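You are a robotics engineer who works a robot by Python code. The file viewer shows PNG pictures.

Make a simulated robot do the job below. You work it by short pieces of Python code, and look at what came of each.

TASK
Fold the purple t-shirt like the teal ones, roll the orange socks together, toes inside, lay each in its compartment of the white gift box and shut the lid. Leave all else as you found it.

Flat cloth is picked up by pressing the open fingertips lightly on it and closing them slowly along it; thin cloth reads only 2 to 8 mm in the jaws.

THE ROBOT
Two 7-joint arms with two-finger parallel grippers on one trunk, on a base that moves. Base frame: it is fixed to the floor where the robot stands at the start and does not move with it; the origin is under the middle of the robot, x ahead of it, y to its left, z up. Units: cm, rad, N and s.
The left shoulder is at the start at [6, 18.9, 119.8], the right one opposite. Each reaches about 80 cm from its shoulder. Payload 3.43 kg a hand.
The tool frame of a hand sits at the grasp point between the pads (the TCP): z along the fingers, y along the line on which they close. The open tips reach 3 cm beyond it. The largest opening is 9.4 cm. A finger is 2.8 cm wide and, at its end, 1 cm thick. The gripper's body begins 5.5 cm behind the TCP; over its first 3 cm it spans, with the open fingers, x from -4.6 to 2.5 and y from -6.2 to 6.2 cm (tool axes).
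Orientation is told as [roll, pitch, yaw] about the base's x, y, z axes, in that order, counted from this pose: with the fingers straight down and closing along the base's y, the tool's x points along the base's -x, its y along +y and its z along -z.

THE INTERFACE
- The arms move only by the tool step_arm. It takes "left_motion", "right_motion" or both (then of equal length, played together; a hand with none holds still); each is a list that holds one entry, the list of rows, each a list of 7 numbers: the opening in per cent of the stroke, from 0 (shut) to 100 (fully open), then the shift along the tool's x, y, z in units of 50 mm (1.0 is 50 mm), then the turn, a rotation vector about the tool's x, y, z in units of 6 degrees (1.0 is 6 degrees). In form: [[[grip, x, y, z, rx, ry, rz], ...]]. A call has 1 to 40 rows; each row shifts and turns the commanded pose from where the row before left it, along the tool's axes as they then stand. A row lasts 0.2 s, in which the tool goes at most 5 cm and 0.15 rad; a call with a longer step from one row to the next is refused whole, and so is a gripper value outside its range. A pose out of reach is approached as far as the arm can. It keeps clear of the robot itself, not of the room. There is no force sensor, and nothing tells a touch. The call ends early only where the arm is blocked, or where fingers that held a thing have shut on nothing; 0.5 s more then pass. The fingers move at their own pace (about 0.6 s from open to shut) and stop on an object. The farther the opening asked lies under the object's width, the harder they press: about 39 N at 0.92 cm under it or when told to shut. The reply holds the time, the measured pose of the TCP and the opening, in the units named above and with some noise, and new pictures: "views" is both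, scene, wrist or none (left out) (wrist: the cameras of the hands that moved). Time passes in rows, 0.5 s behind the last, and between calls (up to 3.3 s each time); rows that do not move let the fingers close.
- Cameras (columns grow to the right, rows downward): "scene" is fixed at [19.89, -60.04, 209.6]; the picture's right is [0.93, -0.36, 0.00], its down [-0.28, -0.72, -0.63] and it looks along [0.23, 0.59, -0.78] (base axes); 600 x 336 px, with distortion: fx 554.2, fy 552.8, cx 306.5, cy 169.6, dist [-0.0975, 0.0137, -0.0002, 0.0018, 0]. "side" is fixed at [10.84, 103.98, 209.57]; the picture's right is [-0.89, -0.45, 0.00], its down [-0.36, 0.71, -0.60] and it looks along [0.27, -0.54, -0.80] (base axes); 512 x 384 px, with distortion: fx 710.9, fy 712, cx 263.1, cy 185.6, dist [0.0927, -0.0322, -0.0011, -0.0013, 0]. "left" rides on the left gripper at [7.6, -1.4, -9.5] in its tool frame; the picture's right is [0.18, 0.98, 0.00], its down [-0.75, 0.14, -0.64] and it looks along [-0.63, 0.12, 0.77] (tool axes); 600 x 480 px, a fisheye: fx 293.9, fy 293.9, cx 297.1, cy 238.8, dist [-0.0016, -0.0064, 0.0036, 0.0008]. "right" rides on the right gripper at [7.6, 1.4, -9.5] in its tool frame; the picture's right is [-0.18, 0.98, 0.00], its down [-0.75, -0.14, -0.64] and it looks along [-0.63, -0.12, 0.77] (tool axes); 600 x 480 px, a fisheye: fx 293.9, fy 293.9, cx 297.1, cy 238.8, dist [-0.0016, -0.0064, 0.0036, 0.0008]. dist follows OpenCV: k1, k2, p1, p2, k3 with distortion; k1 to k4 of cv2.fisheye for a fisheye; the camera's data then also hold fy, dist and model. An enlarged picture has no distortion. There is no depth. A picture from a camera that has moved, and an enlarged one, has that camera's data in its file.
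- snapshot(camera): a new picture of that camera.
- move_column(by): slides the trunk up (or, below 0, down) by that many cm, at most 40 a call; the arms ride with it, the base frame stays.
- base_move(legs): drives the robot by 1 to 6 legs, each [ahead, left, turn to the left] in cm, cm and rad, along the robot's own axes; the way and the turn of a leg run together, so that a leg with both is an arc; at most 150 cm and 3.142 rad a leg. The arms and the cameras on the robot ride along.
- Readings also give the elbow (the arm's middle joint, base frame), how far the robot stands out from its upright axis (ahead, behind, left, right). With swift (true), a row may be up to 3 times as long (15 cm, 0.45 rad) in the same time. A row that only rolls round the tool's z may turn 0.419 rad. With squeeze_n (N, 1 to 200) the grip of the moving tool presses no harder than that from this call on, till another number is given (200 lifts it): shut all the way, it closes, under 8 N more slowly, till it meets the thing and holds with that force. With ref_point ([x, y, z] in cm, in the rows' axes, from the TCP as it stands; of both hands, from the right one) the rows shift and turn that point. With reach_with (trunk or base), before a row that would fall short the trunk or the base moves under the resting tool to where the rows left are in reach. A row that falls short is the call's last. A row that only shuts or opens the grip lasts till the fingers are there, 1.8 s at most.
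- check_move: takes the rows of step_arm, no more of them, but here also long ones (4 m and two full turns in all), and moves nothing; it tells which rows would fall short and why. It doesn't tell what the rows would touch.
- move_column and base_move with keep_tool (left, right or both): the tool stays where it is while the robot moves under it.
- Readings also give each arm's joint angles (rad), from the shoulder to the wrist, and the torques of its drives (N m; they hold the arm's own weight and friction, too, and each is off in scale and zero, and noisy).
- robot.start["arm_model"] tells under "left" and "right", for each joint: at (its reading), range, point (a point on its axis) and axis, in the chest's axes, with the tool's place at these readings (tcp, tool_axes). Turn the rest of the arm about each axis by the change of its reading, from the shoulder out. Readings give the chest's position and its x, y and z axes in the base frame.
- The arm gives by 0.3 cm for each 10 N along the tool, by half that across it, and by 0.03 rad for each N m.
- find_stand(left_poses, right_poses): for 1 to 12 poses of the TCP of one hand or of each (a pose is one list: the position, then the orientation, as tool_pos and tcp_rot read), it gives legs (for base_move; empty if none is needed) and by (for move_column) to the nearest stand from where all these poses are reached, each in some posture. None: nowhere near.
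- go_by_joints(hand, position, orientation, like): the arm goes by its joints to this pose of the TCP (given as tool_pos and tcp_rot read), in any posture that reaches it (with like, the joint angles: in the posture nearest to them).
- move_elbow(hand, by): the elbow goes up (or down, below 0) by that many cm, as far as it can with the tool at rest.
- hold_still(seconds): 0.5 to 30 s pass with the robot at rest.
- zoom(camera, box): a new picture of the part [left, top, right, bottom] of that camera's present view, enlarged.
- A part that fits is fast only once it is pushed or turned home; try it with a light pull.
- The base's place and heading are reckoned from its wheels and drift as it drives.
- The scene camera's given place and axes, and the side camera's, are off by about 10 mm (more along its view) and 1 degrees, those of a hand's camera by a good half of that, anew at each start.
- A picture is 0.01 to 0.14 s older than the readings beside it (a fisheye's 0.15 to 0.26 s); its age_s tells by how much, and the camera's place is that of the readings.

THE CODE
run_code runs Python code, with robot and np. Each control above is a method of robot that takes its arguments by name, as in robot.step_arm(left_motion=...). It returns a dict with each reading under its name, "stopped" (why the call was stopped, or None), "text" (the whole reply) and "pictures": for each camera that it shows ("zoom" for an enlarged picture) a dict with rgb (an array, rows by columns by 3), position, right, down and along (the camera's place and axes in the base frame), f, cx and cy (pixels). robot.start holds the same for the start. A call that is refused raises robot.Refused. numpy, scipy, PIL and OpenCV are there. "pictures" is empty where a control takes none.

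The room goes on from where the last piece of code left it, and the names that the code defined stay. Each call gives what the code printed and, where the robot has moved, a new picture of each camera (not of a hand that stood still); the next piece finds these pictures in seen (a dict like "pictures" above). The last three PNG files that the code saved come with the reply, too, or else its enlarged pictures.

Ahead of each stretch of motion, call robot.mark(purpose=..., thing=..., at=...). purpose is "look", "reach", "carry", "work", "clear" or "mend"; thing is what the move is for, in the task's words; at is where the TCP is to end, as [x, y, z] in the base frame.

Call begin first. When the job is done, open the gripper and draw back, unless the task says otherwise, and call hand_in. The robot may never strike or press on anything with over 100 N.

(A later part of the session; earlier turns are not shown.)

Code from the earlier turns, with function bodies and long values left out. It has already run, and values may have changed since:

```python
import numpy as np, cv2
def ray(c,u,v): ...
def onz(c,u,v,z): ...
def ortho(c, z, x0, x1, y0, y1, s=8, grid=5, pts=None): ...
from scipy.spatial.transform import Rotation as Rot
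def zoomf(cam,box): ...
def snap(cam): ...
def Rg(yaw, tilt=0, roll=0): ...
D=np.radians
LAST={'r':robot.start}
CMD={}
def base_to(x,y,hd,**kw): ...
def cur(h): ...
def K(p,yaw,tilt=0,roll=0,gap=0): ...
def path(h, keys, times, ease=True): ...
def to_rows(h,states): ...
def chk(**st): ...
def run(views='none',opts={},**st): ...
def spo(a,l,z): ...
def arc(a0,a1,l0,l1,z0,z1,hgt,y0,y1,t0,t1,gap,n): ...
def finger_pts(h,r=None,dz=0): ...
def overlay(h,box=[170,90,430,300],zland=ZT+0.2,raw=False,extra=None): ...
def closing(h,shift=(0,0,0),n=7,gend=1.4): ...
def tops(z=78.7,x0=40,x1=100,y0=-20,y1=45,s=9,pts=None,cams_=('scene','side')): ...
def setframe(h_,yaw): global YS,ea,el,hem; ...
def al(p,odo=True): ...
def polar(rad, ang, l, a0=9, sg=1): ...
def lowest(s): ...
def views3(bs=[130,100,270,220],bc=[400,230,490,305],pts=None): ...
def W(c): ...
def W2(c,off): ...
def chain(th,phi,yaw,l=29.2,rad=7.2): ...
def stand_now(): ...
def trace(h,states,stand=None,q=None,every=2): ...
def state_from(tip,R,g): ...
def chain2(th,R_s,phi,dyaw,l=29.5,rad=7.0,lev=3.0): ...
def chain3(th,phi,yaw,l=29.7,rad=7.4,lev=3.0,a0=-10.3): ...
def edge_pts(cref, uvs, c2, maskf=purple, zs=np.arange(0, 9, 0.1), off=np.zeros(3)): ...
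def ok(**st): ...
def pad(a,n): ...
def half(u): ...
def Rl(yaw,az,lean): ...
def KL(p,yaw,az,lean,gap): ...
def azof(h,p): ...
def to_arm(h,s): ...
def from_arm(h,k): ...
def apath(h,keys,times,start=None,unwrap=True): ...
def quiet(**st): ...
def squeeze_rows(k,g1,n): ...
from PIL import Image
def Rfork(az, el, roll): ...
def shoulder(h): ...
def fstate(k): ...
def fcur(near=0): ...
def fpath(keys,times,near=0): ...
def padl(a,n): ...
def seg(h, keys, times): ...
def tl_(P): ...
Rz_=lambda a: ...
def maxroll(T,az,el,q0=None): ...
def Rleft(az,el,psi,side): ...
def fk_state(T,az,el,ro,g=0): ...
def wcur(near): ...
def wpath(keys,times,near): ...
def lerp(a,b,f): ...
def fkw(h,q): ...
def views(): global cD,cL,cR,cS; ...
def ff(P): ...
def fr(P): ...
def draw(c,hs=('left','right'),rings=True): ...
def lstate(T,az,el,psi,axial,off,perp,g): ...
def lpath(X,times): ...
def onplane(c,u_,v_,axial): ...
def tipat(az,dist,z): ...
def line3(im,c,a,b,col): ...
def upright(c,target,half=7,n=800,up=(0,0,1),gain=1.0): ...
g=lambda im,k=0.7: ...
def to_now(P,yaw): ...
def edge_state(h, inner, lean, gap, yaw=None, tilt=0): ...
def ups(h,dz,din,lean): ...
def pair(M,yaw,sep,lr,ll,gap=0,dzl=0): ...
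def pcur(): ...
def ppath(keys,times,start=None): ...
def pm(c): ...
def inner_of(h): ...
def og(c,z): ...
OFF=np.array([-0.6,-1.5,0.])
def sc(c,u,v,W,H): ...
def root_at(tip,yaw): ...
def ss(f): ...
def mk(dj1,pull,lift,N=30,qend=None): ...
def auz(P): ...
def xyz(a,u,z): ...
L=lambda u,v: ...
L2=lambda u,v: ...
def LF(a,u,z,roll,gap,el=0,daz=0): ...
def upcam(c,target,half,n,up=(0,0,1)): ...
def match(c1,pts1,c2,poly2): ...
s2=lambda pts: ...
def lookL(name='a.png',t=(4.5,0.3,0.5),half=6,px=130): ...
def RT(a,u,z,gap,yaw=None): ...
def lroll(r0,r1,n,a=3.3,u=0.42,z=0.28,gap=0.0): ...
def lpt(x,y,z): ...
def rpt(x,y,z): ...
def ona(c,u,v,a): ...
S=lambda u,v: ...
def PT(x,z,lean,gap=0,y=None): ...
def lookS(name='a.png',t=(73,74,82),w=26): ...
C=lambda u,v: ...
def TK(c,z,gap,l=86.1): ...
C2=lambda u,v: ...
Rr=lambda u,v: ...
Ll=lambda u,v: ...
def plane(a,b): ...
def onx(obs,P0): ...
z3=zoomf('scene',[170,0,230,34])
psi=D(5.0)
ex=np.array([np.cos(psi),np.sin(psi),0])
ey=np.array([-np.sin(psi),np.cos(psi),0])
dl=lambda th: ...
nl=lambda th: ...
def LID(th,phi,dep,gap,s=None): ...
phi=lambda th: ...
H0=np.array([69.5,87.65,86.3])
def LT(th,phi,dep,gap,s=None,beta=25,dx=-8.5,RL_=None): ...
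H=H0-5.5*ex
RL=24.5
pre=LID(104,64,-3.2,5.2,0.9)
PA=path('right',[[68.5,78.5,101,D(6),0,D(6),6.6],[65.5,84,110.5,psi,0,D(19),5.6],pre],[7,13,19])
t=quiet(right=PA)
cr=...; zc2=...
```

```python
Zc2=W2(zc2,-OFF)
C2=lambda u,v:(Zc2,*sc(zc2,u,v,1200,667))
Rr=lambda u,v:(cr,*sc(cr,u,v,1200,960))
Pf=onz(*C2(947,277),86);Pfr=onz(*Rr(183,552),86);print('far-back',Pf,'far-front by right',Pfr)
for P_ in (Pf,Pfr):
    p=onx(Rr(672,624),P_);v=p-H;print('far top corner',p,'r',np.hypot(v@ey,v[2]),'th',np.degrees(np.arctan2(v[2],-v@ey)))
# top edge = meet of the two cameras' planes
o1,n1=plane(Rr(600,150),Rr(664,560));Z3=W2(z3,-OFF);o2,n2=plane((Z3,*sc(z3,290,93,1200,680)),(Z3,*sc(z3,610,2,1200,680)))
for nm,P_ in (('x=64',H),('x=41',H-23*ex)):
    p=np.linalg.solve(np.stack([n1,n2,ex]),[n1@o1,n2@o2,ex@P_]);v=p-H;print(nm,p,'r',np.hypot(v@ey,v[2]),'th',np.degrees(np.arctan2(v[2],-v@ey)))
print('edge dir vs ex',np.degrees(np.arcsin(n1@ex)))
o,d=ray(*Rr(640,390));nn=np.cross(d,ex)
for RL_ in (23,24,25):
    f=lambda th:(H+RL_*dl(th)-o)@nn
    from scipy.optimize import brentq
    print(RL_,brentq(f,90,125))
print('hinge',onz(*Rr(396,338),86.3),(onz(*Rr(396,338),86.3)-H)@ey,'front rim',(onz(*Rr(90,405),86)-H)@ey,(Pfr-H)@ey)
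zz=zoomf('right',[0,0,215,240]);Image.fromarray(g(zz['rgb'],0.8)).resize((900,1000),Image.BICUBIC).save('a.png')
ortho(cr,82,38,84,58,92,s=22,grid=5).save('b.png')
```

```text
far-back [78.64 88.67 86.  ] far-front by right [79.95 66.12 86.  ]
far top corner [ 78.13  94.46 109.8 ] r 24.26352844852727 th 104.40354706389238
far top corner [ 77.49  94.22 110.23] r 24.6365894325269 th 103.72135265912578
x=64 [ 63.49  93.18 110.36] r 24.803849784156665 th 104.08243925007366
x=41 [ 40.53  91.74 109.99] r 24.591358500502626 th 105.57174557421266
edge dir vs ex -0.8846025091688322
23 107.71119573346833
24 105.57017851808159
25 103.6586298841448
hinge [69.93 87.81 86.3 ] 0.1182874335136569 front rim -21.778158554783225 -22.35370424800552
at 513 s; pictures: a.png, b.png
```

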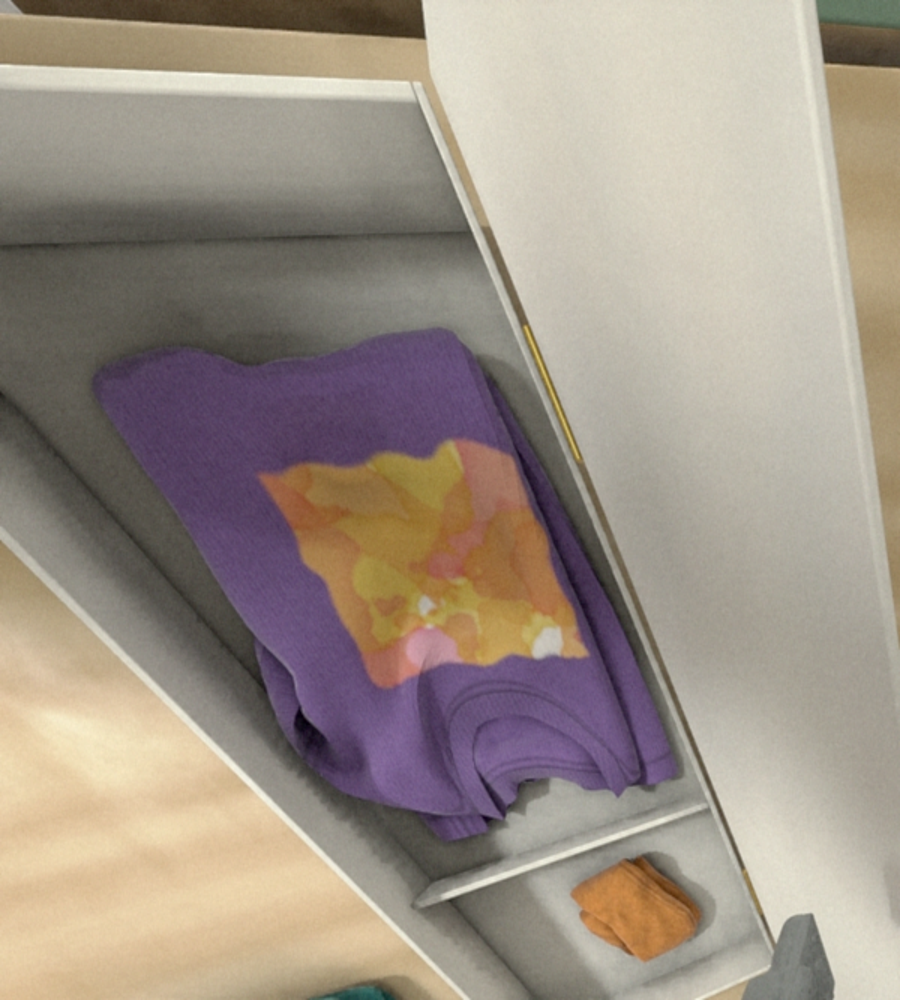

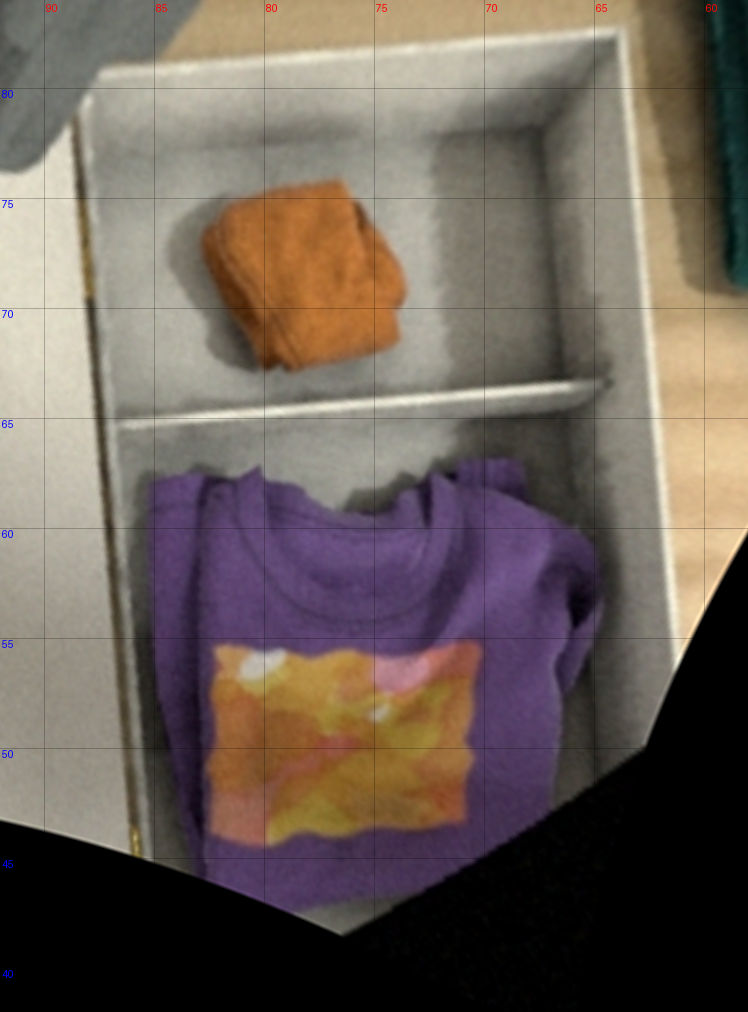

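```python
TH0=104.5
phi=lambda th:np.interp(th,[0,45,TH0],[37,46,64])
gapf=lambda th,dep=2.2:max(2.4,dep*abs(np.tan(D(th-phi(th))))+1.9)
PI=path('right',[LID(TH0,64,0.0,5.0,0.9),LID(TH0,64,2.2,4.3,0.95)],[4,7])
n=31;t_=np.arange(1,n+1)/n;f_=0.45*t_+0.55*ss(t_)
PB=np.array([LID(th,phi(th),2.2,gapf(th)) for th in TH0+(11-TH0)*f_])
P=np.vstack([PI,PB])
t=quiet(right=P);print(t)
if 'every' in t:
    r=run(right=PI)
    robot.mark(purpose='work',thing='lid of the white gift box',at=[float(v) for v in np.array(LID(0,37,0,3)[:3])+3*dl(37)])
    if not r['stopped']:
        r=run(right=PB)
    cr=snap('right');Image.fromarray(g(draw(cr,('right',)),1.2)).resize((1200,960),Image.BICUBIC).save('a.png')
    cl=snap('left');zl=zoomf('left',[100,80,400,320]);Image.fromarray(g(zl['rgb'],1.2)).resize((1000,800),Image.BICUBIC).save('b.png')
    cs=snap('side');zs=zoomf('side',[0,230,240,384]);Image.fromarray(g(zs['rgb'],1.0)).resize((1024,768),Image.BICUBIC).save('c.png')
```

```text
every row is in reach
t 515.6 stopped None base [23.49, 40.22, 0.932]
  left tip [ 32.95  75.51 102.99] ytr [ 9.85 -0.23 -0.11] gap 3.23 err [-0.04  0.02 -0.01] q [-0.21  0.28  0.07  2.33 -0.    0.46 -0.55] tq [-0.66 -7.38 -6.27 -4.87 -0.08  0.07  0.09]
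  right tip [ 63.27  93.4  107.77] ytr [ 5.1  -0.11 25.9 ] gap 4.43 err [-0.2   0.02  0.15] q [-0.21  0.85  0.16  0.96  0.3   0.8   0.89] tq [  0.37 -14.34 -14.83  -4.77   0.61  -0.47  -0.01]
t 522.8 stopped None base [23.49, 40.22, 0.932]
  left tip [ 33.02  75.45 102.99] ytr [ 9.85 -0.23 -0.11] gap 3.23 err [ 0.03 -0.04 -0.01] q [-0.21  0.28  0.07  2.33  0.    0.46 -0.55] tq [-0.65 -7.66 -6.13 -4.56 -0.11  0.02  0.1 ]
  right tip [65.8  65.2  90.17] ytr [ 4.81 -0.11 50.88] gap 3.09 err [-0.14 -0.09  0.12] q [ 0.46  0.2   1.49  1.22  1.76  0.82 -1.27] tq [ -0.29  -8.21 -11.32  -2.42   0.64   1.86   0.05]
at 523 s; pictures: scene, right, side, a.png, b.png, c.png
```

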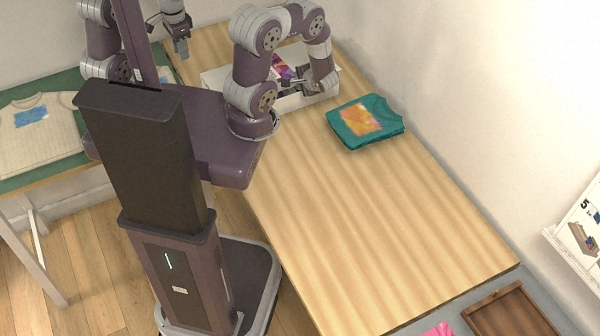

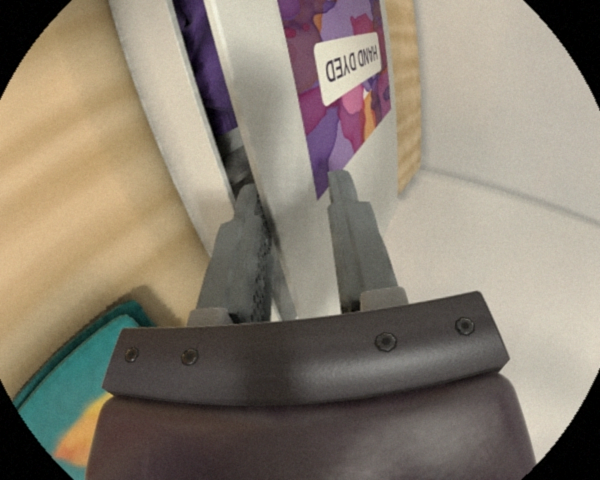

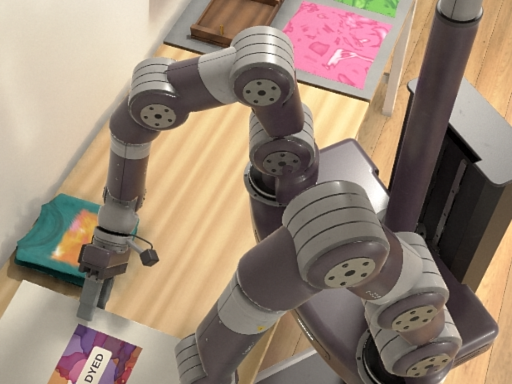

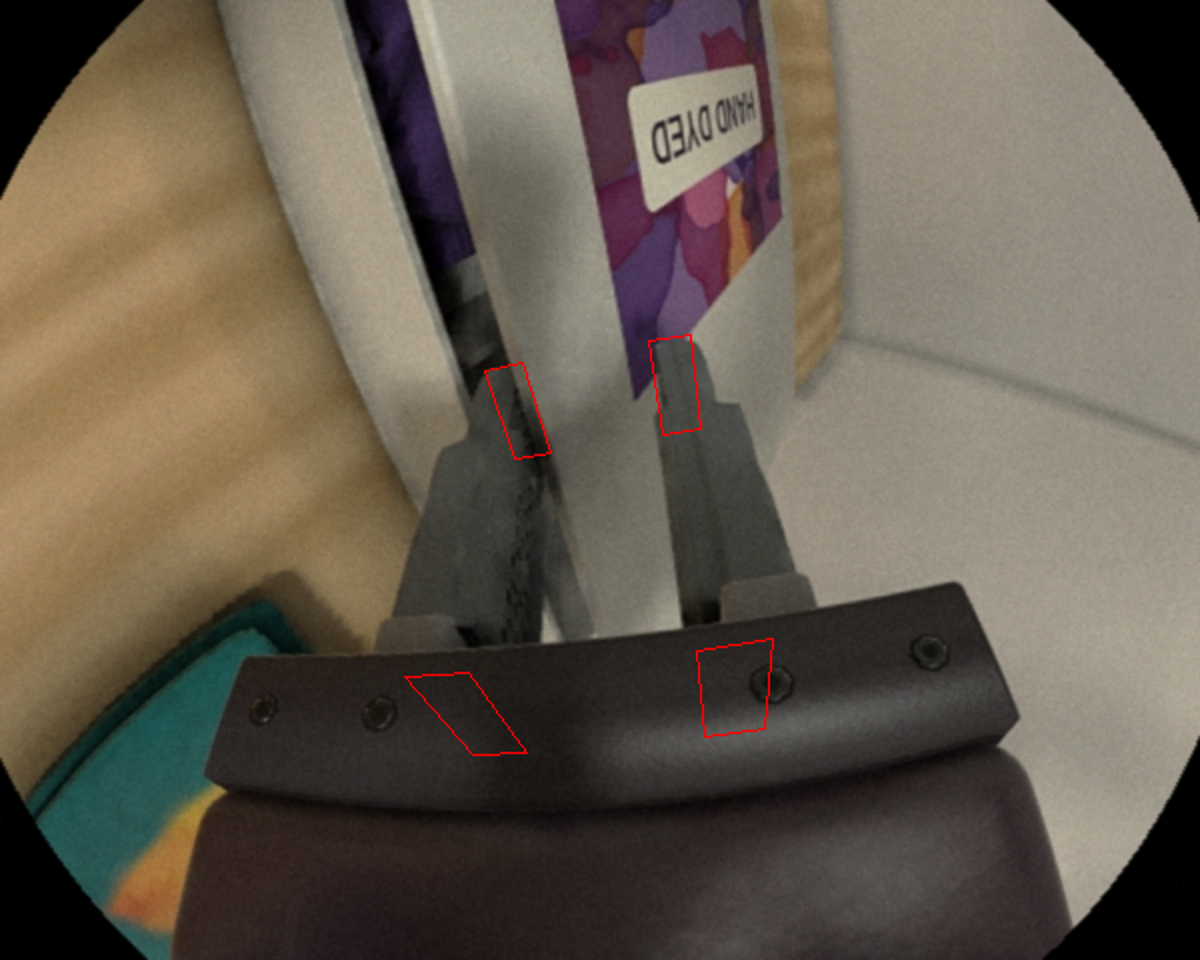

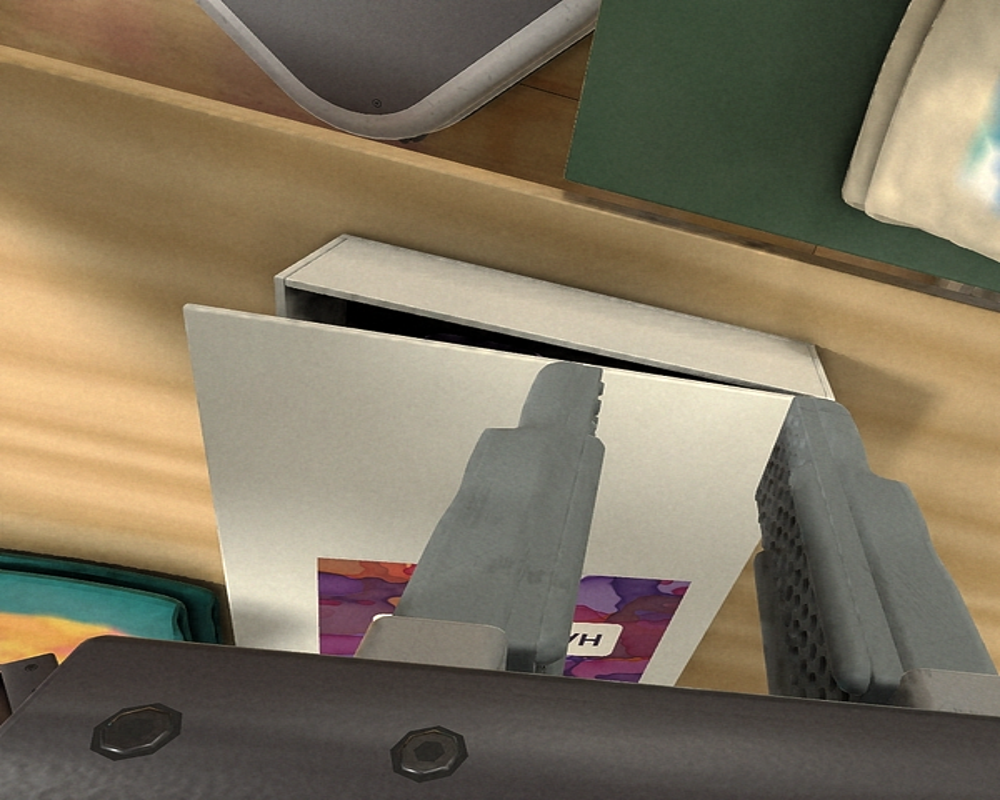

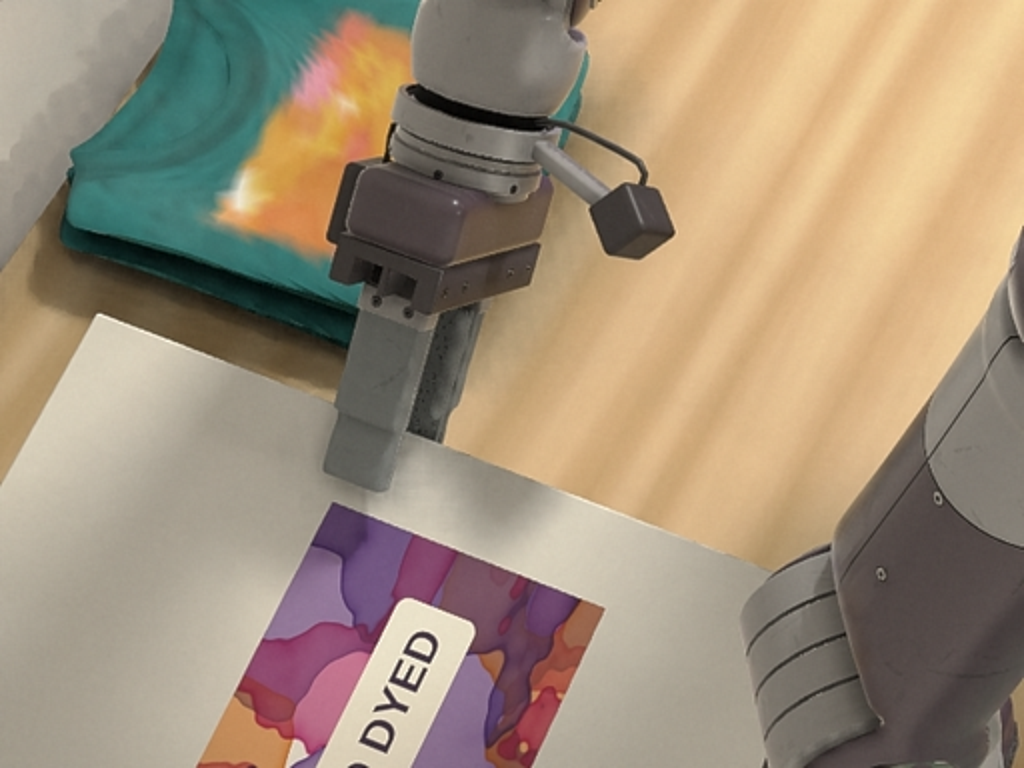

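```python
Rr=lambda u,v:(cr,*sc(cr,u,v,1200,960))
for q in [(345,0),(385,150),(430,290),(462,385)]:
    p=onz(*Rr(*q),86);print('rim outer',p,(p-H)@ey)
for q in [(215,0),(275,200),(350,380),(410,495)]:
    p=onz(*Rr(*q),78.4);print('wall foot',p,(p-H)@ey)
o1,n1=plane(Rr(410,20),Rr(520,380));o2,n2=plane(Rr(345,0),Rr(462,385));o3,n3=plane(Rr(215,0),Rr(410,495))
Zs=W2(zs,-OFF);S=lambda u,v:(Zs,*sc(zs,u,v,1024,768))
o4,n4=plane(S(100,315),S(760,568))
p=np.linalg.solve(np.stack([n1,n4,ex]),[n1@o1,n4@o4,ex@H]);print('lid edge',p,(p-H)@ey)
lp=rpt(0,-LAST['r']['right_finger_gap']/2,3);print('lower pad tip',lp,(lp-H)@ey)
```

```text
rim outer [54.75 63.31 86.  ] -22.960151398214574
rim outer [58.84 63.57 86.  ] -23.060602161244013
rim outer [62.77 63.89 86.  ] -23.083395676815986
rim outer [65.76 64.1  86.  ] -23.133805301662203
wall foot [51.48 62.72 78.4 ] -23.265124211556955
wall foot [59.36 63.24 78.4 ] -23.429089575659898
wall foot [66.97 63.91 78.4 ] -23.42631621764571
wall foot [73.16 64.63 78.4 ] -23.249357123645538
lid edge [66.12 63.15 90.11] -24.113387979258576
lower pad tip [65.88 64.23 88.97] -23.01809126716663
at 523 s; pictures: none, as the robot has not moved
```

```python
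def LP(e,z,ph,gap): return list(H+e*ey+np.array([0,0,z-H[2]])+gap/2*nl(ph))+[psi,0,D(90-ph),gap]
P1=path('right',[LP(-23.3,87.6,38.5,3.2),LP(-23.6,86.3,38.5,3.2),LP(-23.7,85.0,38.5,3.3)],[4,7,11])
keep=[c.copy() if hasattr(c,'copy') else c for c in CMD['right']]
CMD['right']=to_rows('right',P1)[1]
P2=path('right',[LP(-26.3,85.4,41,4.2),LP(-29.5,89,48,6.0),LP(-31.5,96,60,8.0)],[4,8,14])
CMD['right']=keep
t=quiet(right=np.vstack([P1,P2]));print(t)
if 'every' in t:
    r=run(right=P1)
    zr=zoomf('right',[140,60,420,300]);Image.fromarray(g(zr['rgb'],1.0)).resize((980,840),Image.BICUBIC).save('a.png')
    if not r['stopped']:
        robot.mark(purpose='clear',thing='lid of the white gift box',at=[float(v) for v in P2[-1][:3]+3*dl(60)])
        r=run(right=P2)
    zl=zoomf('left',[100,80,400,320]);Image.fromarray(g(zl['rgb'],1.2)).resize((1000,800),Image.BICUBIC).save('b.png')
    cr=snap('right');Image.fromarray(g(cr['rgb'],1.1)).resize((1200,960),Image.BICUBIC).save('c.png')
```

```text
every row is in reach
t 525.3 stopped None base [23.49, 40.22, 0.932]
  left tip [ 33.02  75.46 103.  ] ytr [ 9.85 -0.23 -0.11] gap 3.23 err [ 0.03 -0.03  0.  ] q [-0.21  0.28  0.08  2.33  0.    0.47 -0.55] tq [-0.54 -8.   -6.17 -4.47 -0.1   0.05  0.09]
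  right tip [65.87 64.63 86.4 ] ytr [ 4.81 -0.   51.28] gap 3.39 err [-0.13  0.05  0.12] q [ 0.48  0.38  1.46  1.15  1.81  0.85 -1.38] tq [-0.05 -8.72 -8.83 -1.77  0.51  1.74 -0.01]
t 528.5 stopped None base [23.49, 40.22, 0.932]
  left tip [ 33.01  75.47 102.99] ytr [ 9.85 -0.23 -0.11] gap 3.23 err [ 0.02 -0.02 -0.01] q [-0.21  0.28  0.08  2.33  0.    0.47 -0.55] tq [-0.52 -7.8  -6.31 -4.77 -0.11  0.04  0.11]
  right tip [66.34 59.28 98.18] ytr [ 4.76  0.11 30.02] gap 7.9 err [-0.14  0.03  0.18] q [ 0.44 -0.01  0.98  1.79  1.26  0.5  -0.76] tq [  0.01  -6.29 -11.14  -2.55   0.48   0.67   0.  ]
at 528 s; pictures: scene, right, side, a.png, b.png, c.png
```

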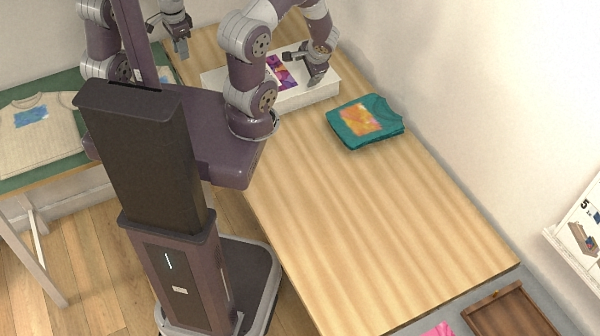

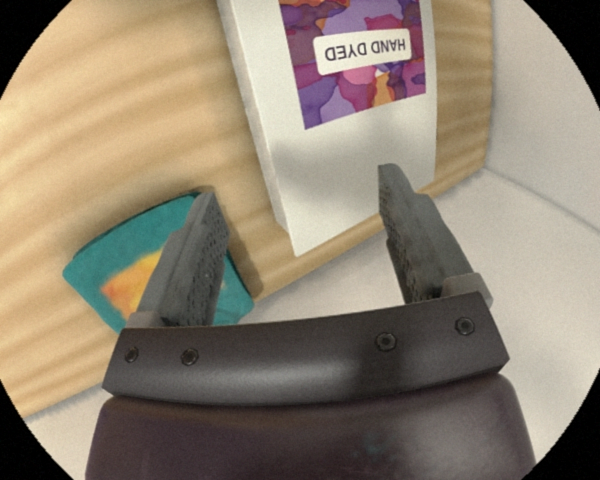

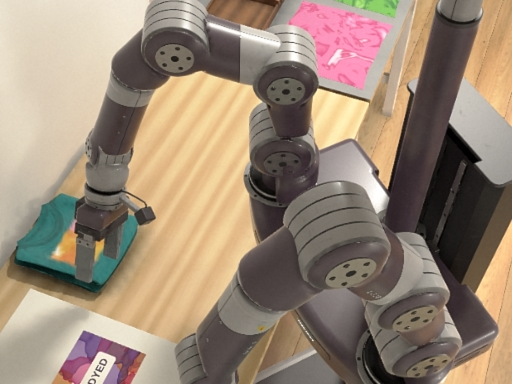

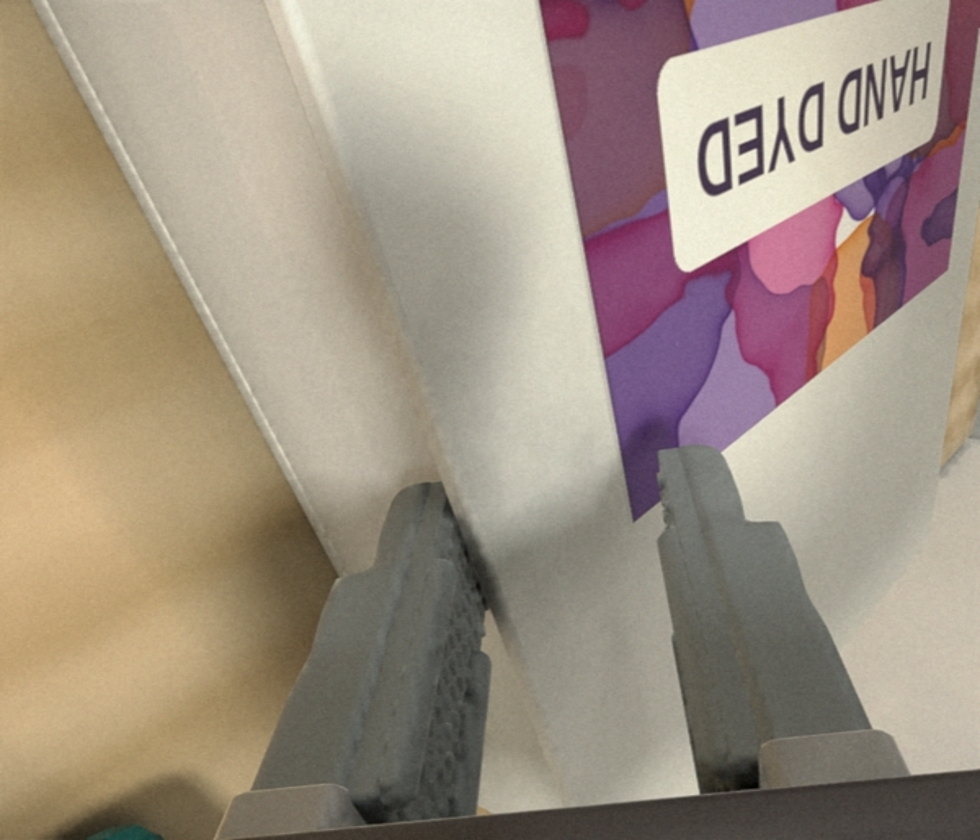

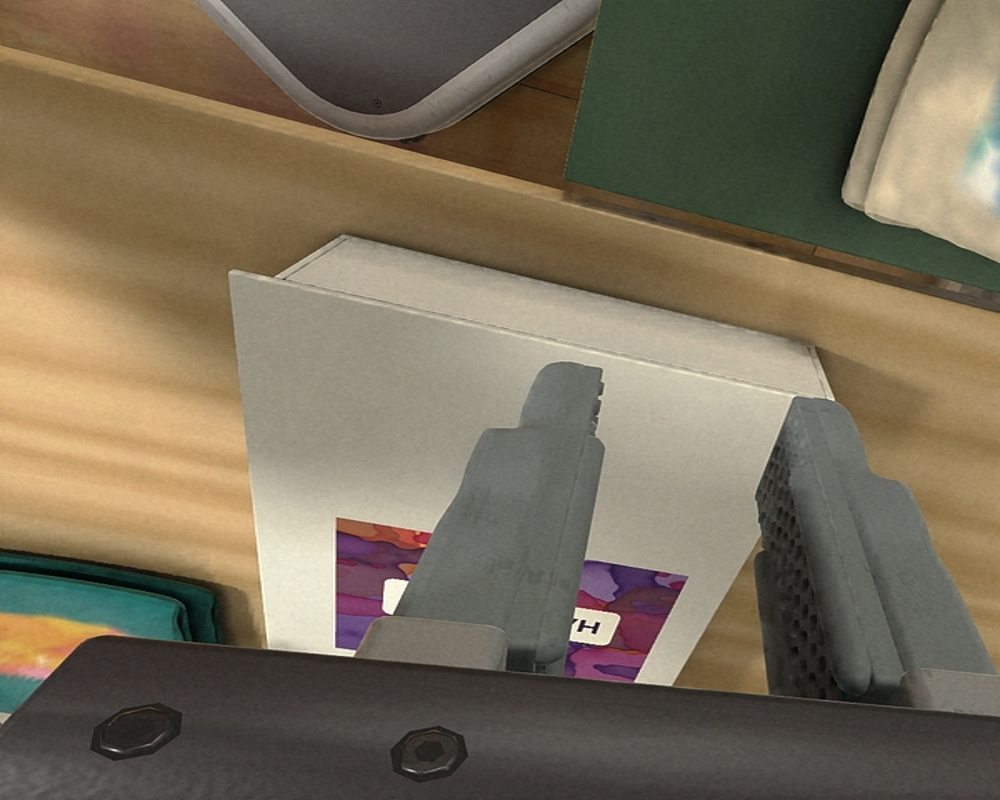

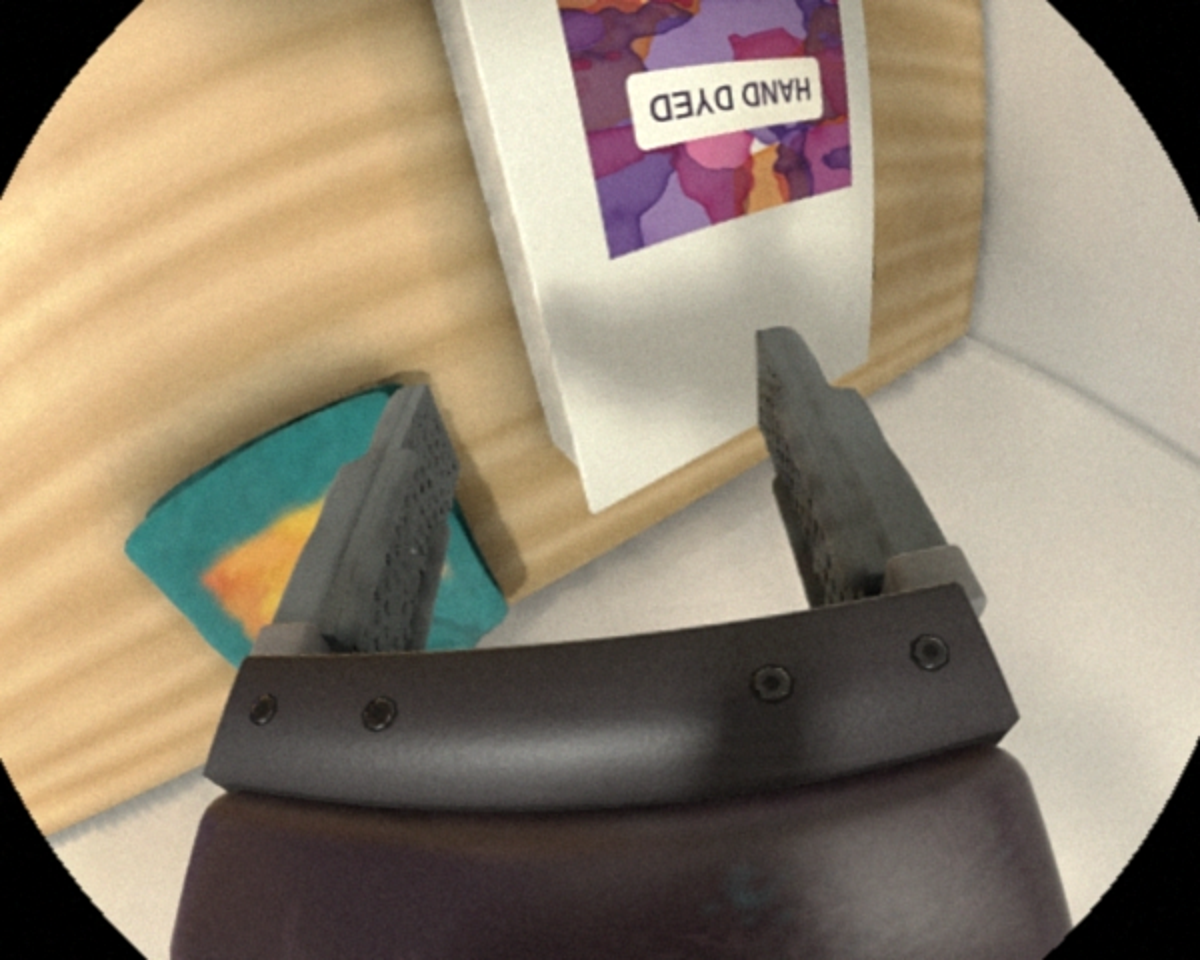

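```python
zl=zoomf('left',[160,140,360,220]);Image.fromarray(g(zl['rgb'],1.2)).resize((1250,500),Image.BICUBIC).save('a.png')
cc=snap('scene');st=robot.start['pictures']
Image.fromarray(np.vstack([st['scene']['rgb'],cc['rgb']])).resize((1050,1176),Image.BICUBIC).save('b.png')
cs=snap('side')
Image.fromarray(np.hstack([st['side']['rgb'],cs['rgb']])).resize((1536,576),Image.BICUBIC).save('c.png')
```

```text
at 528 s; pictures: a.png, b.png, c.png
```

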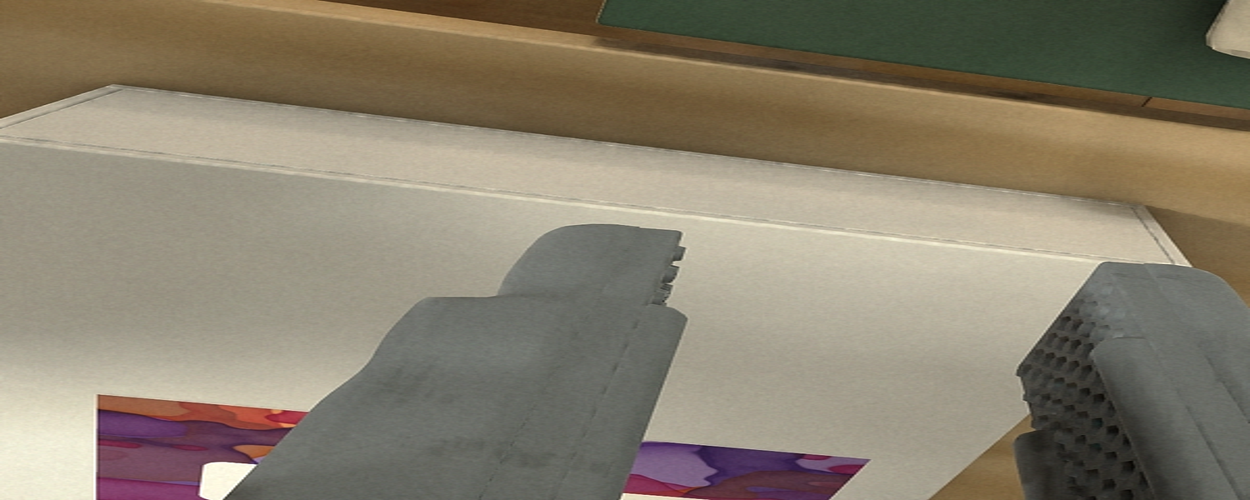

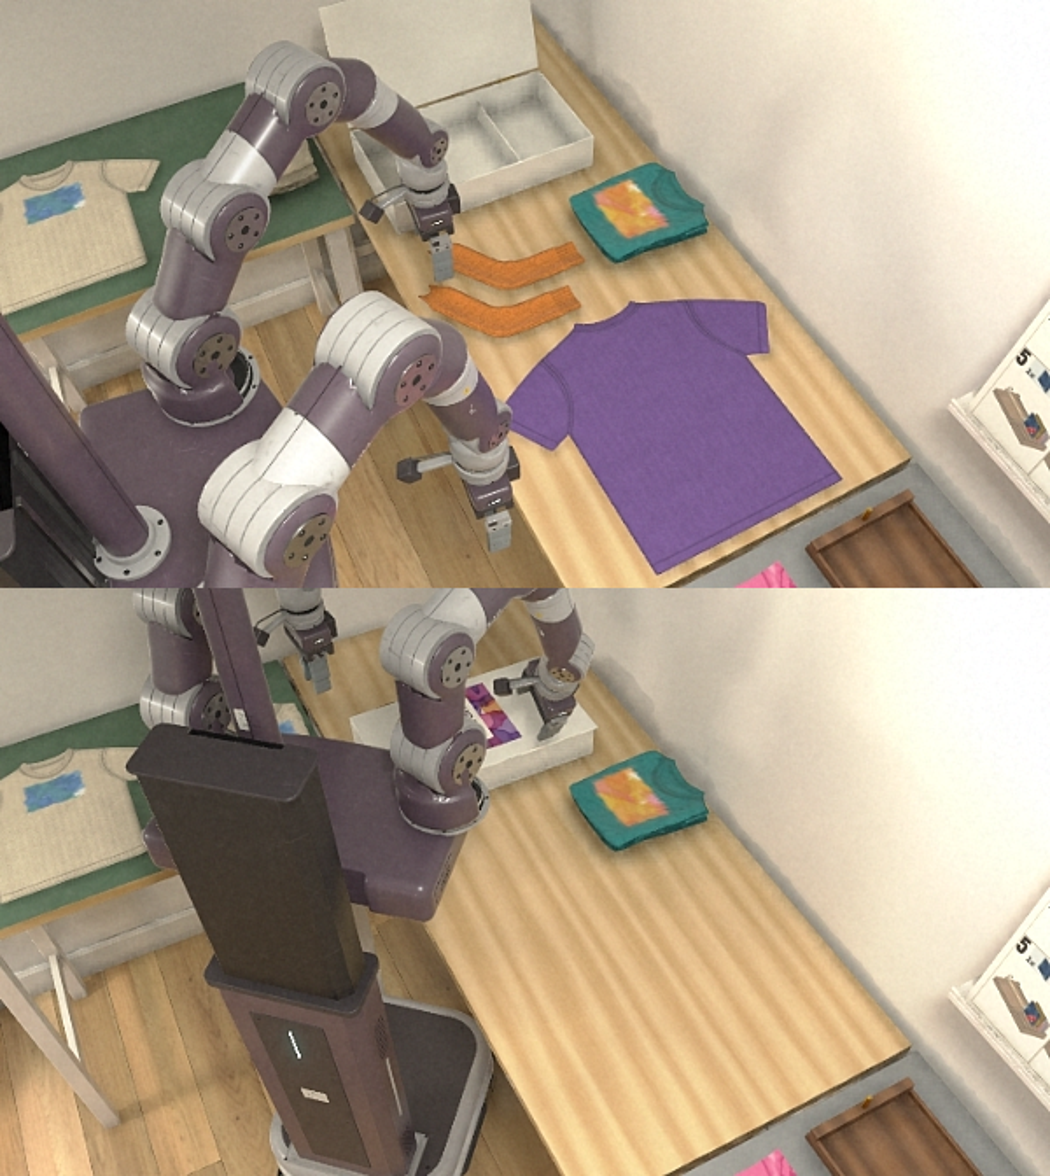

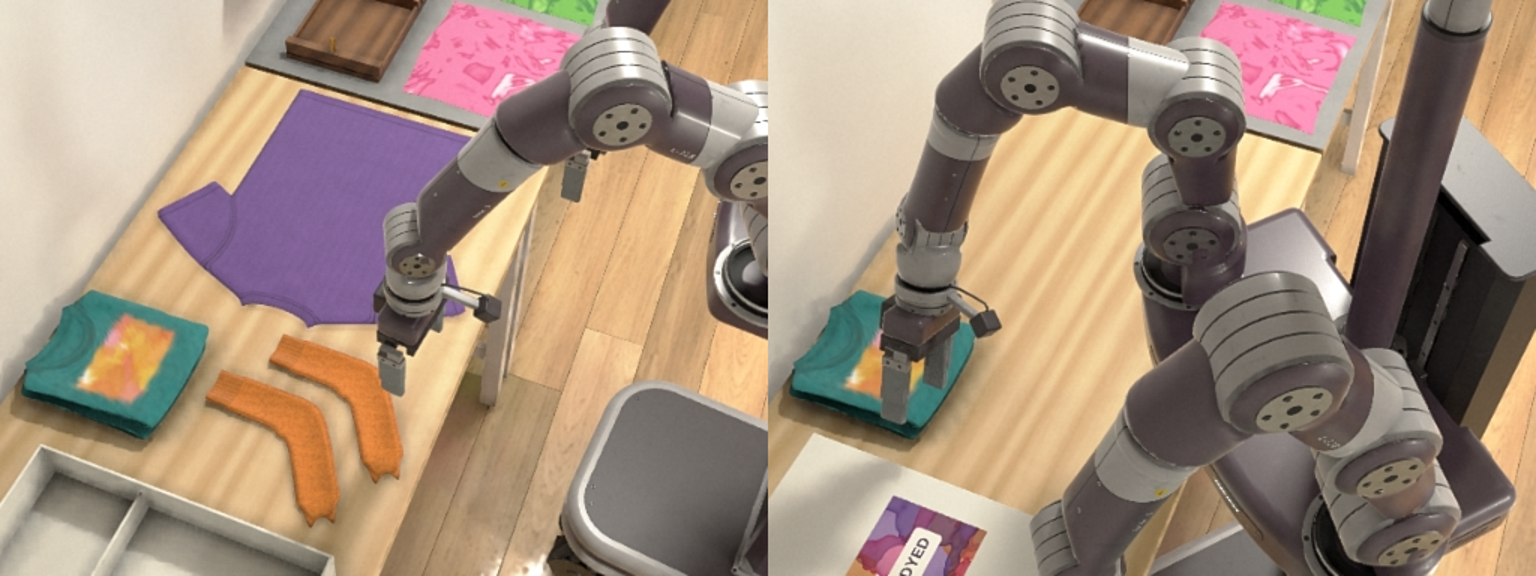

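Request:
hand_in()

```text
Handed in.
```

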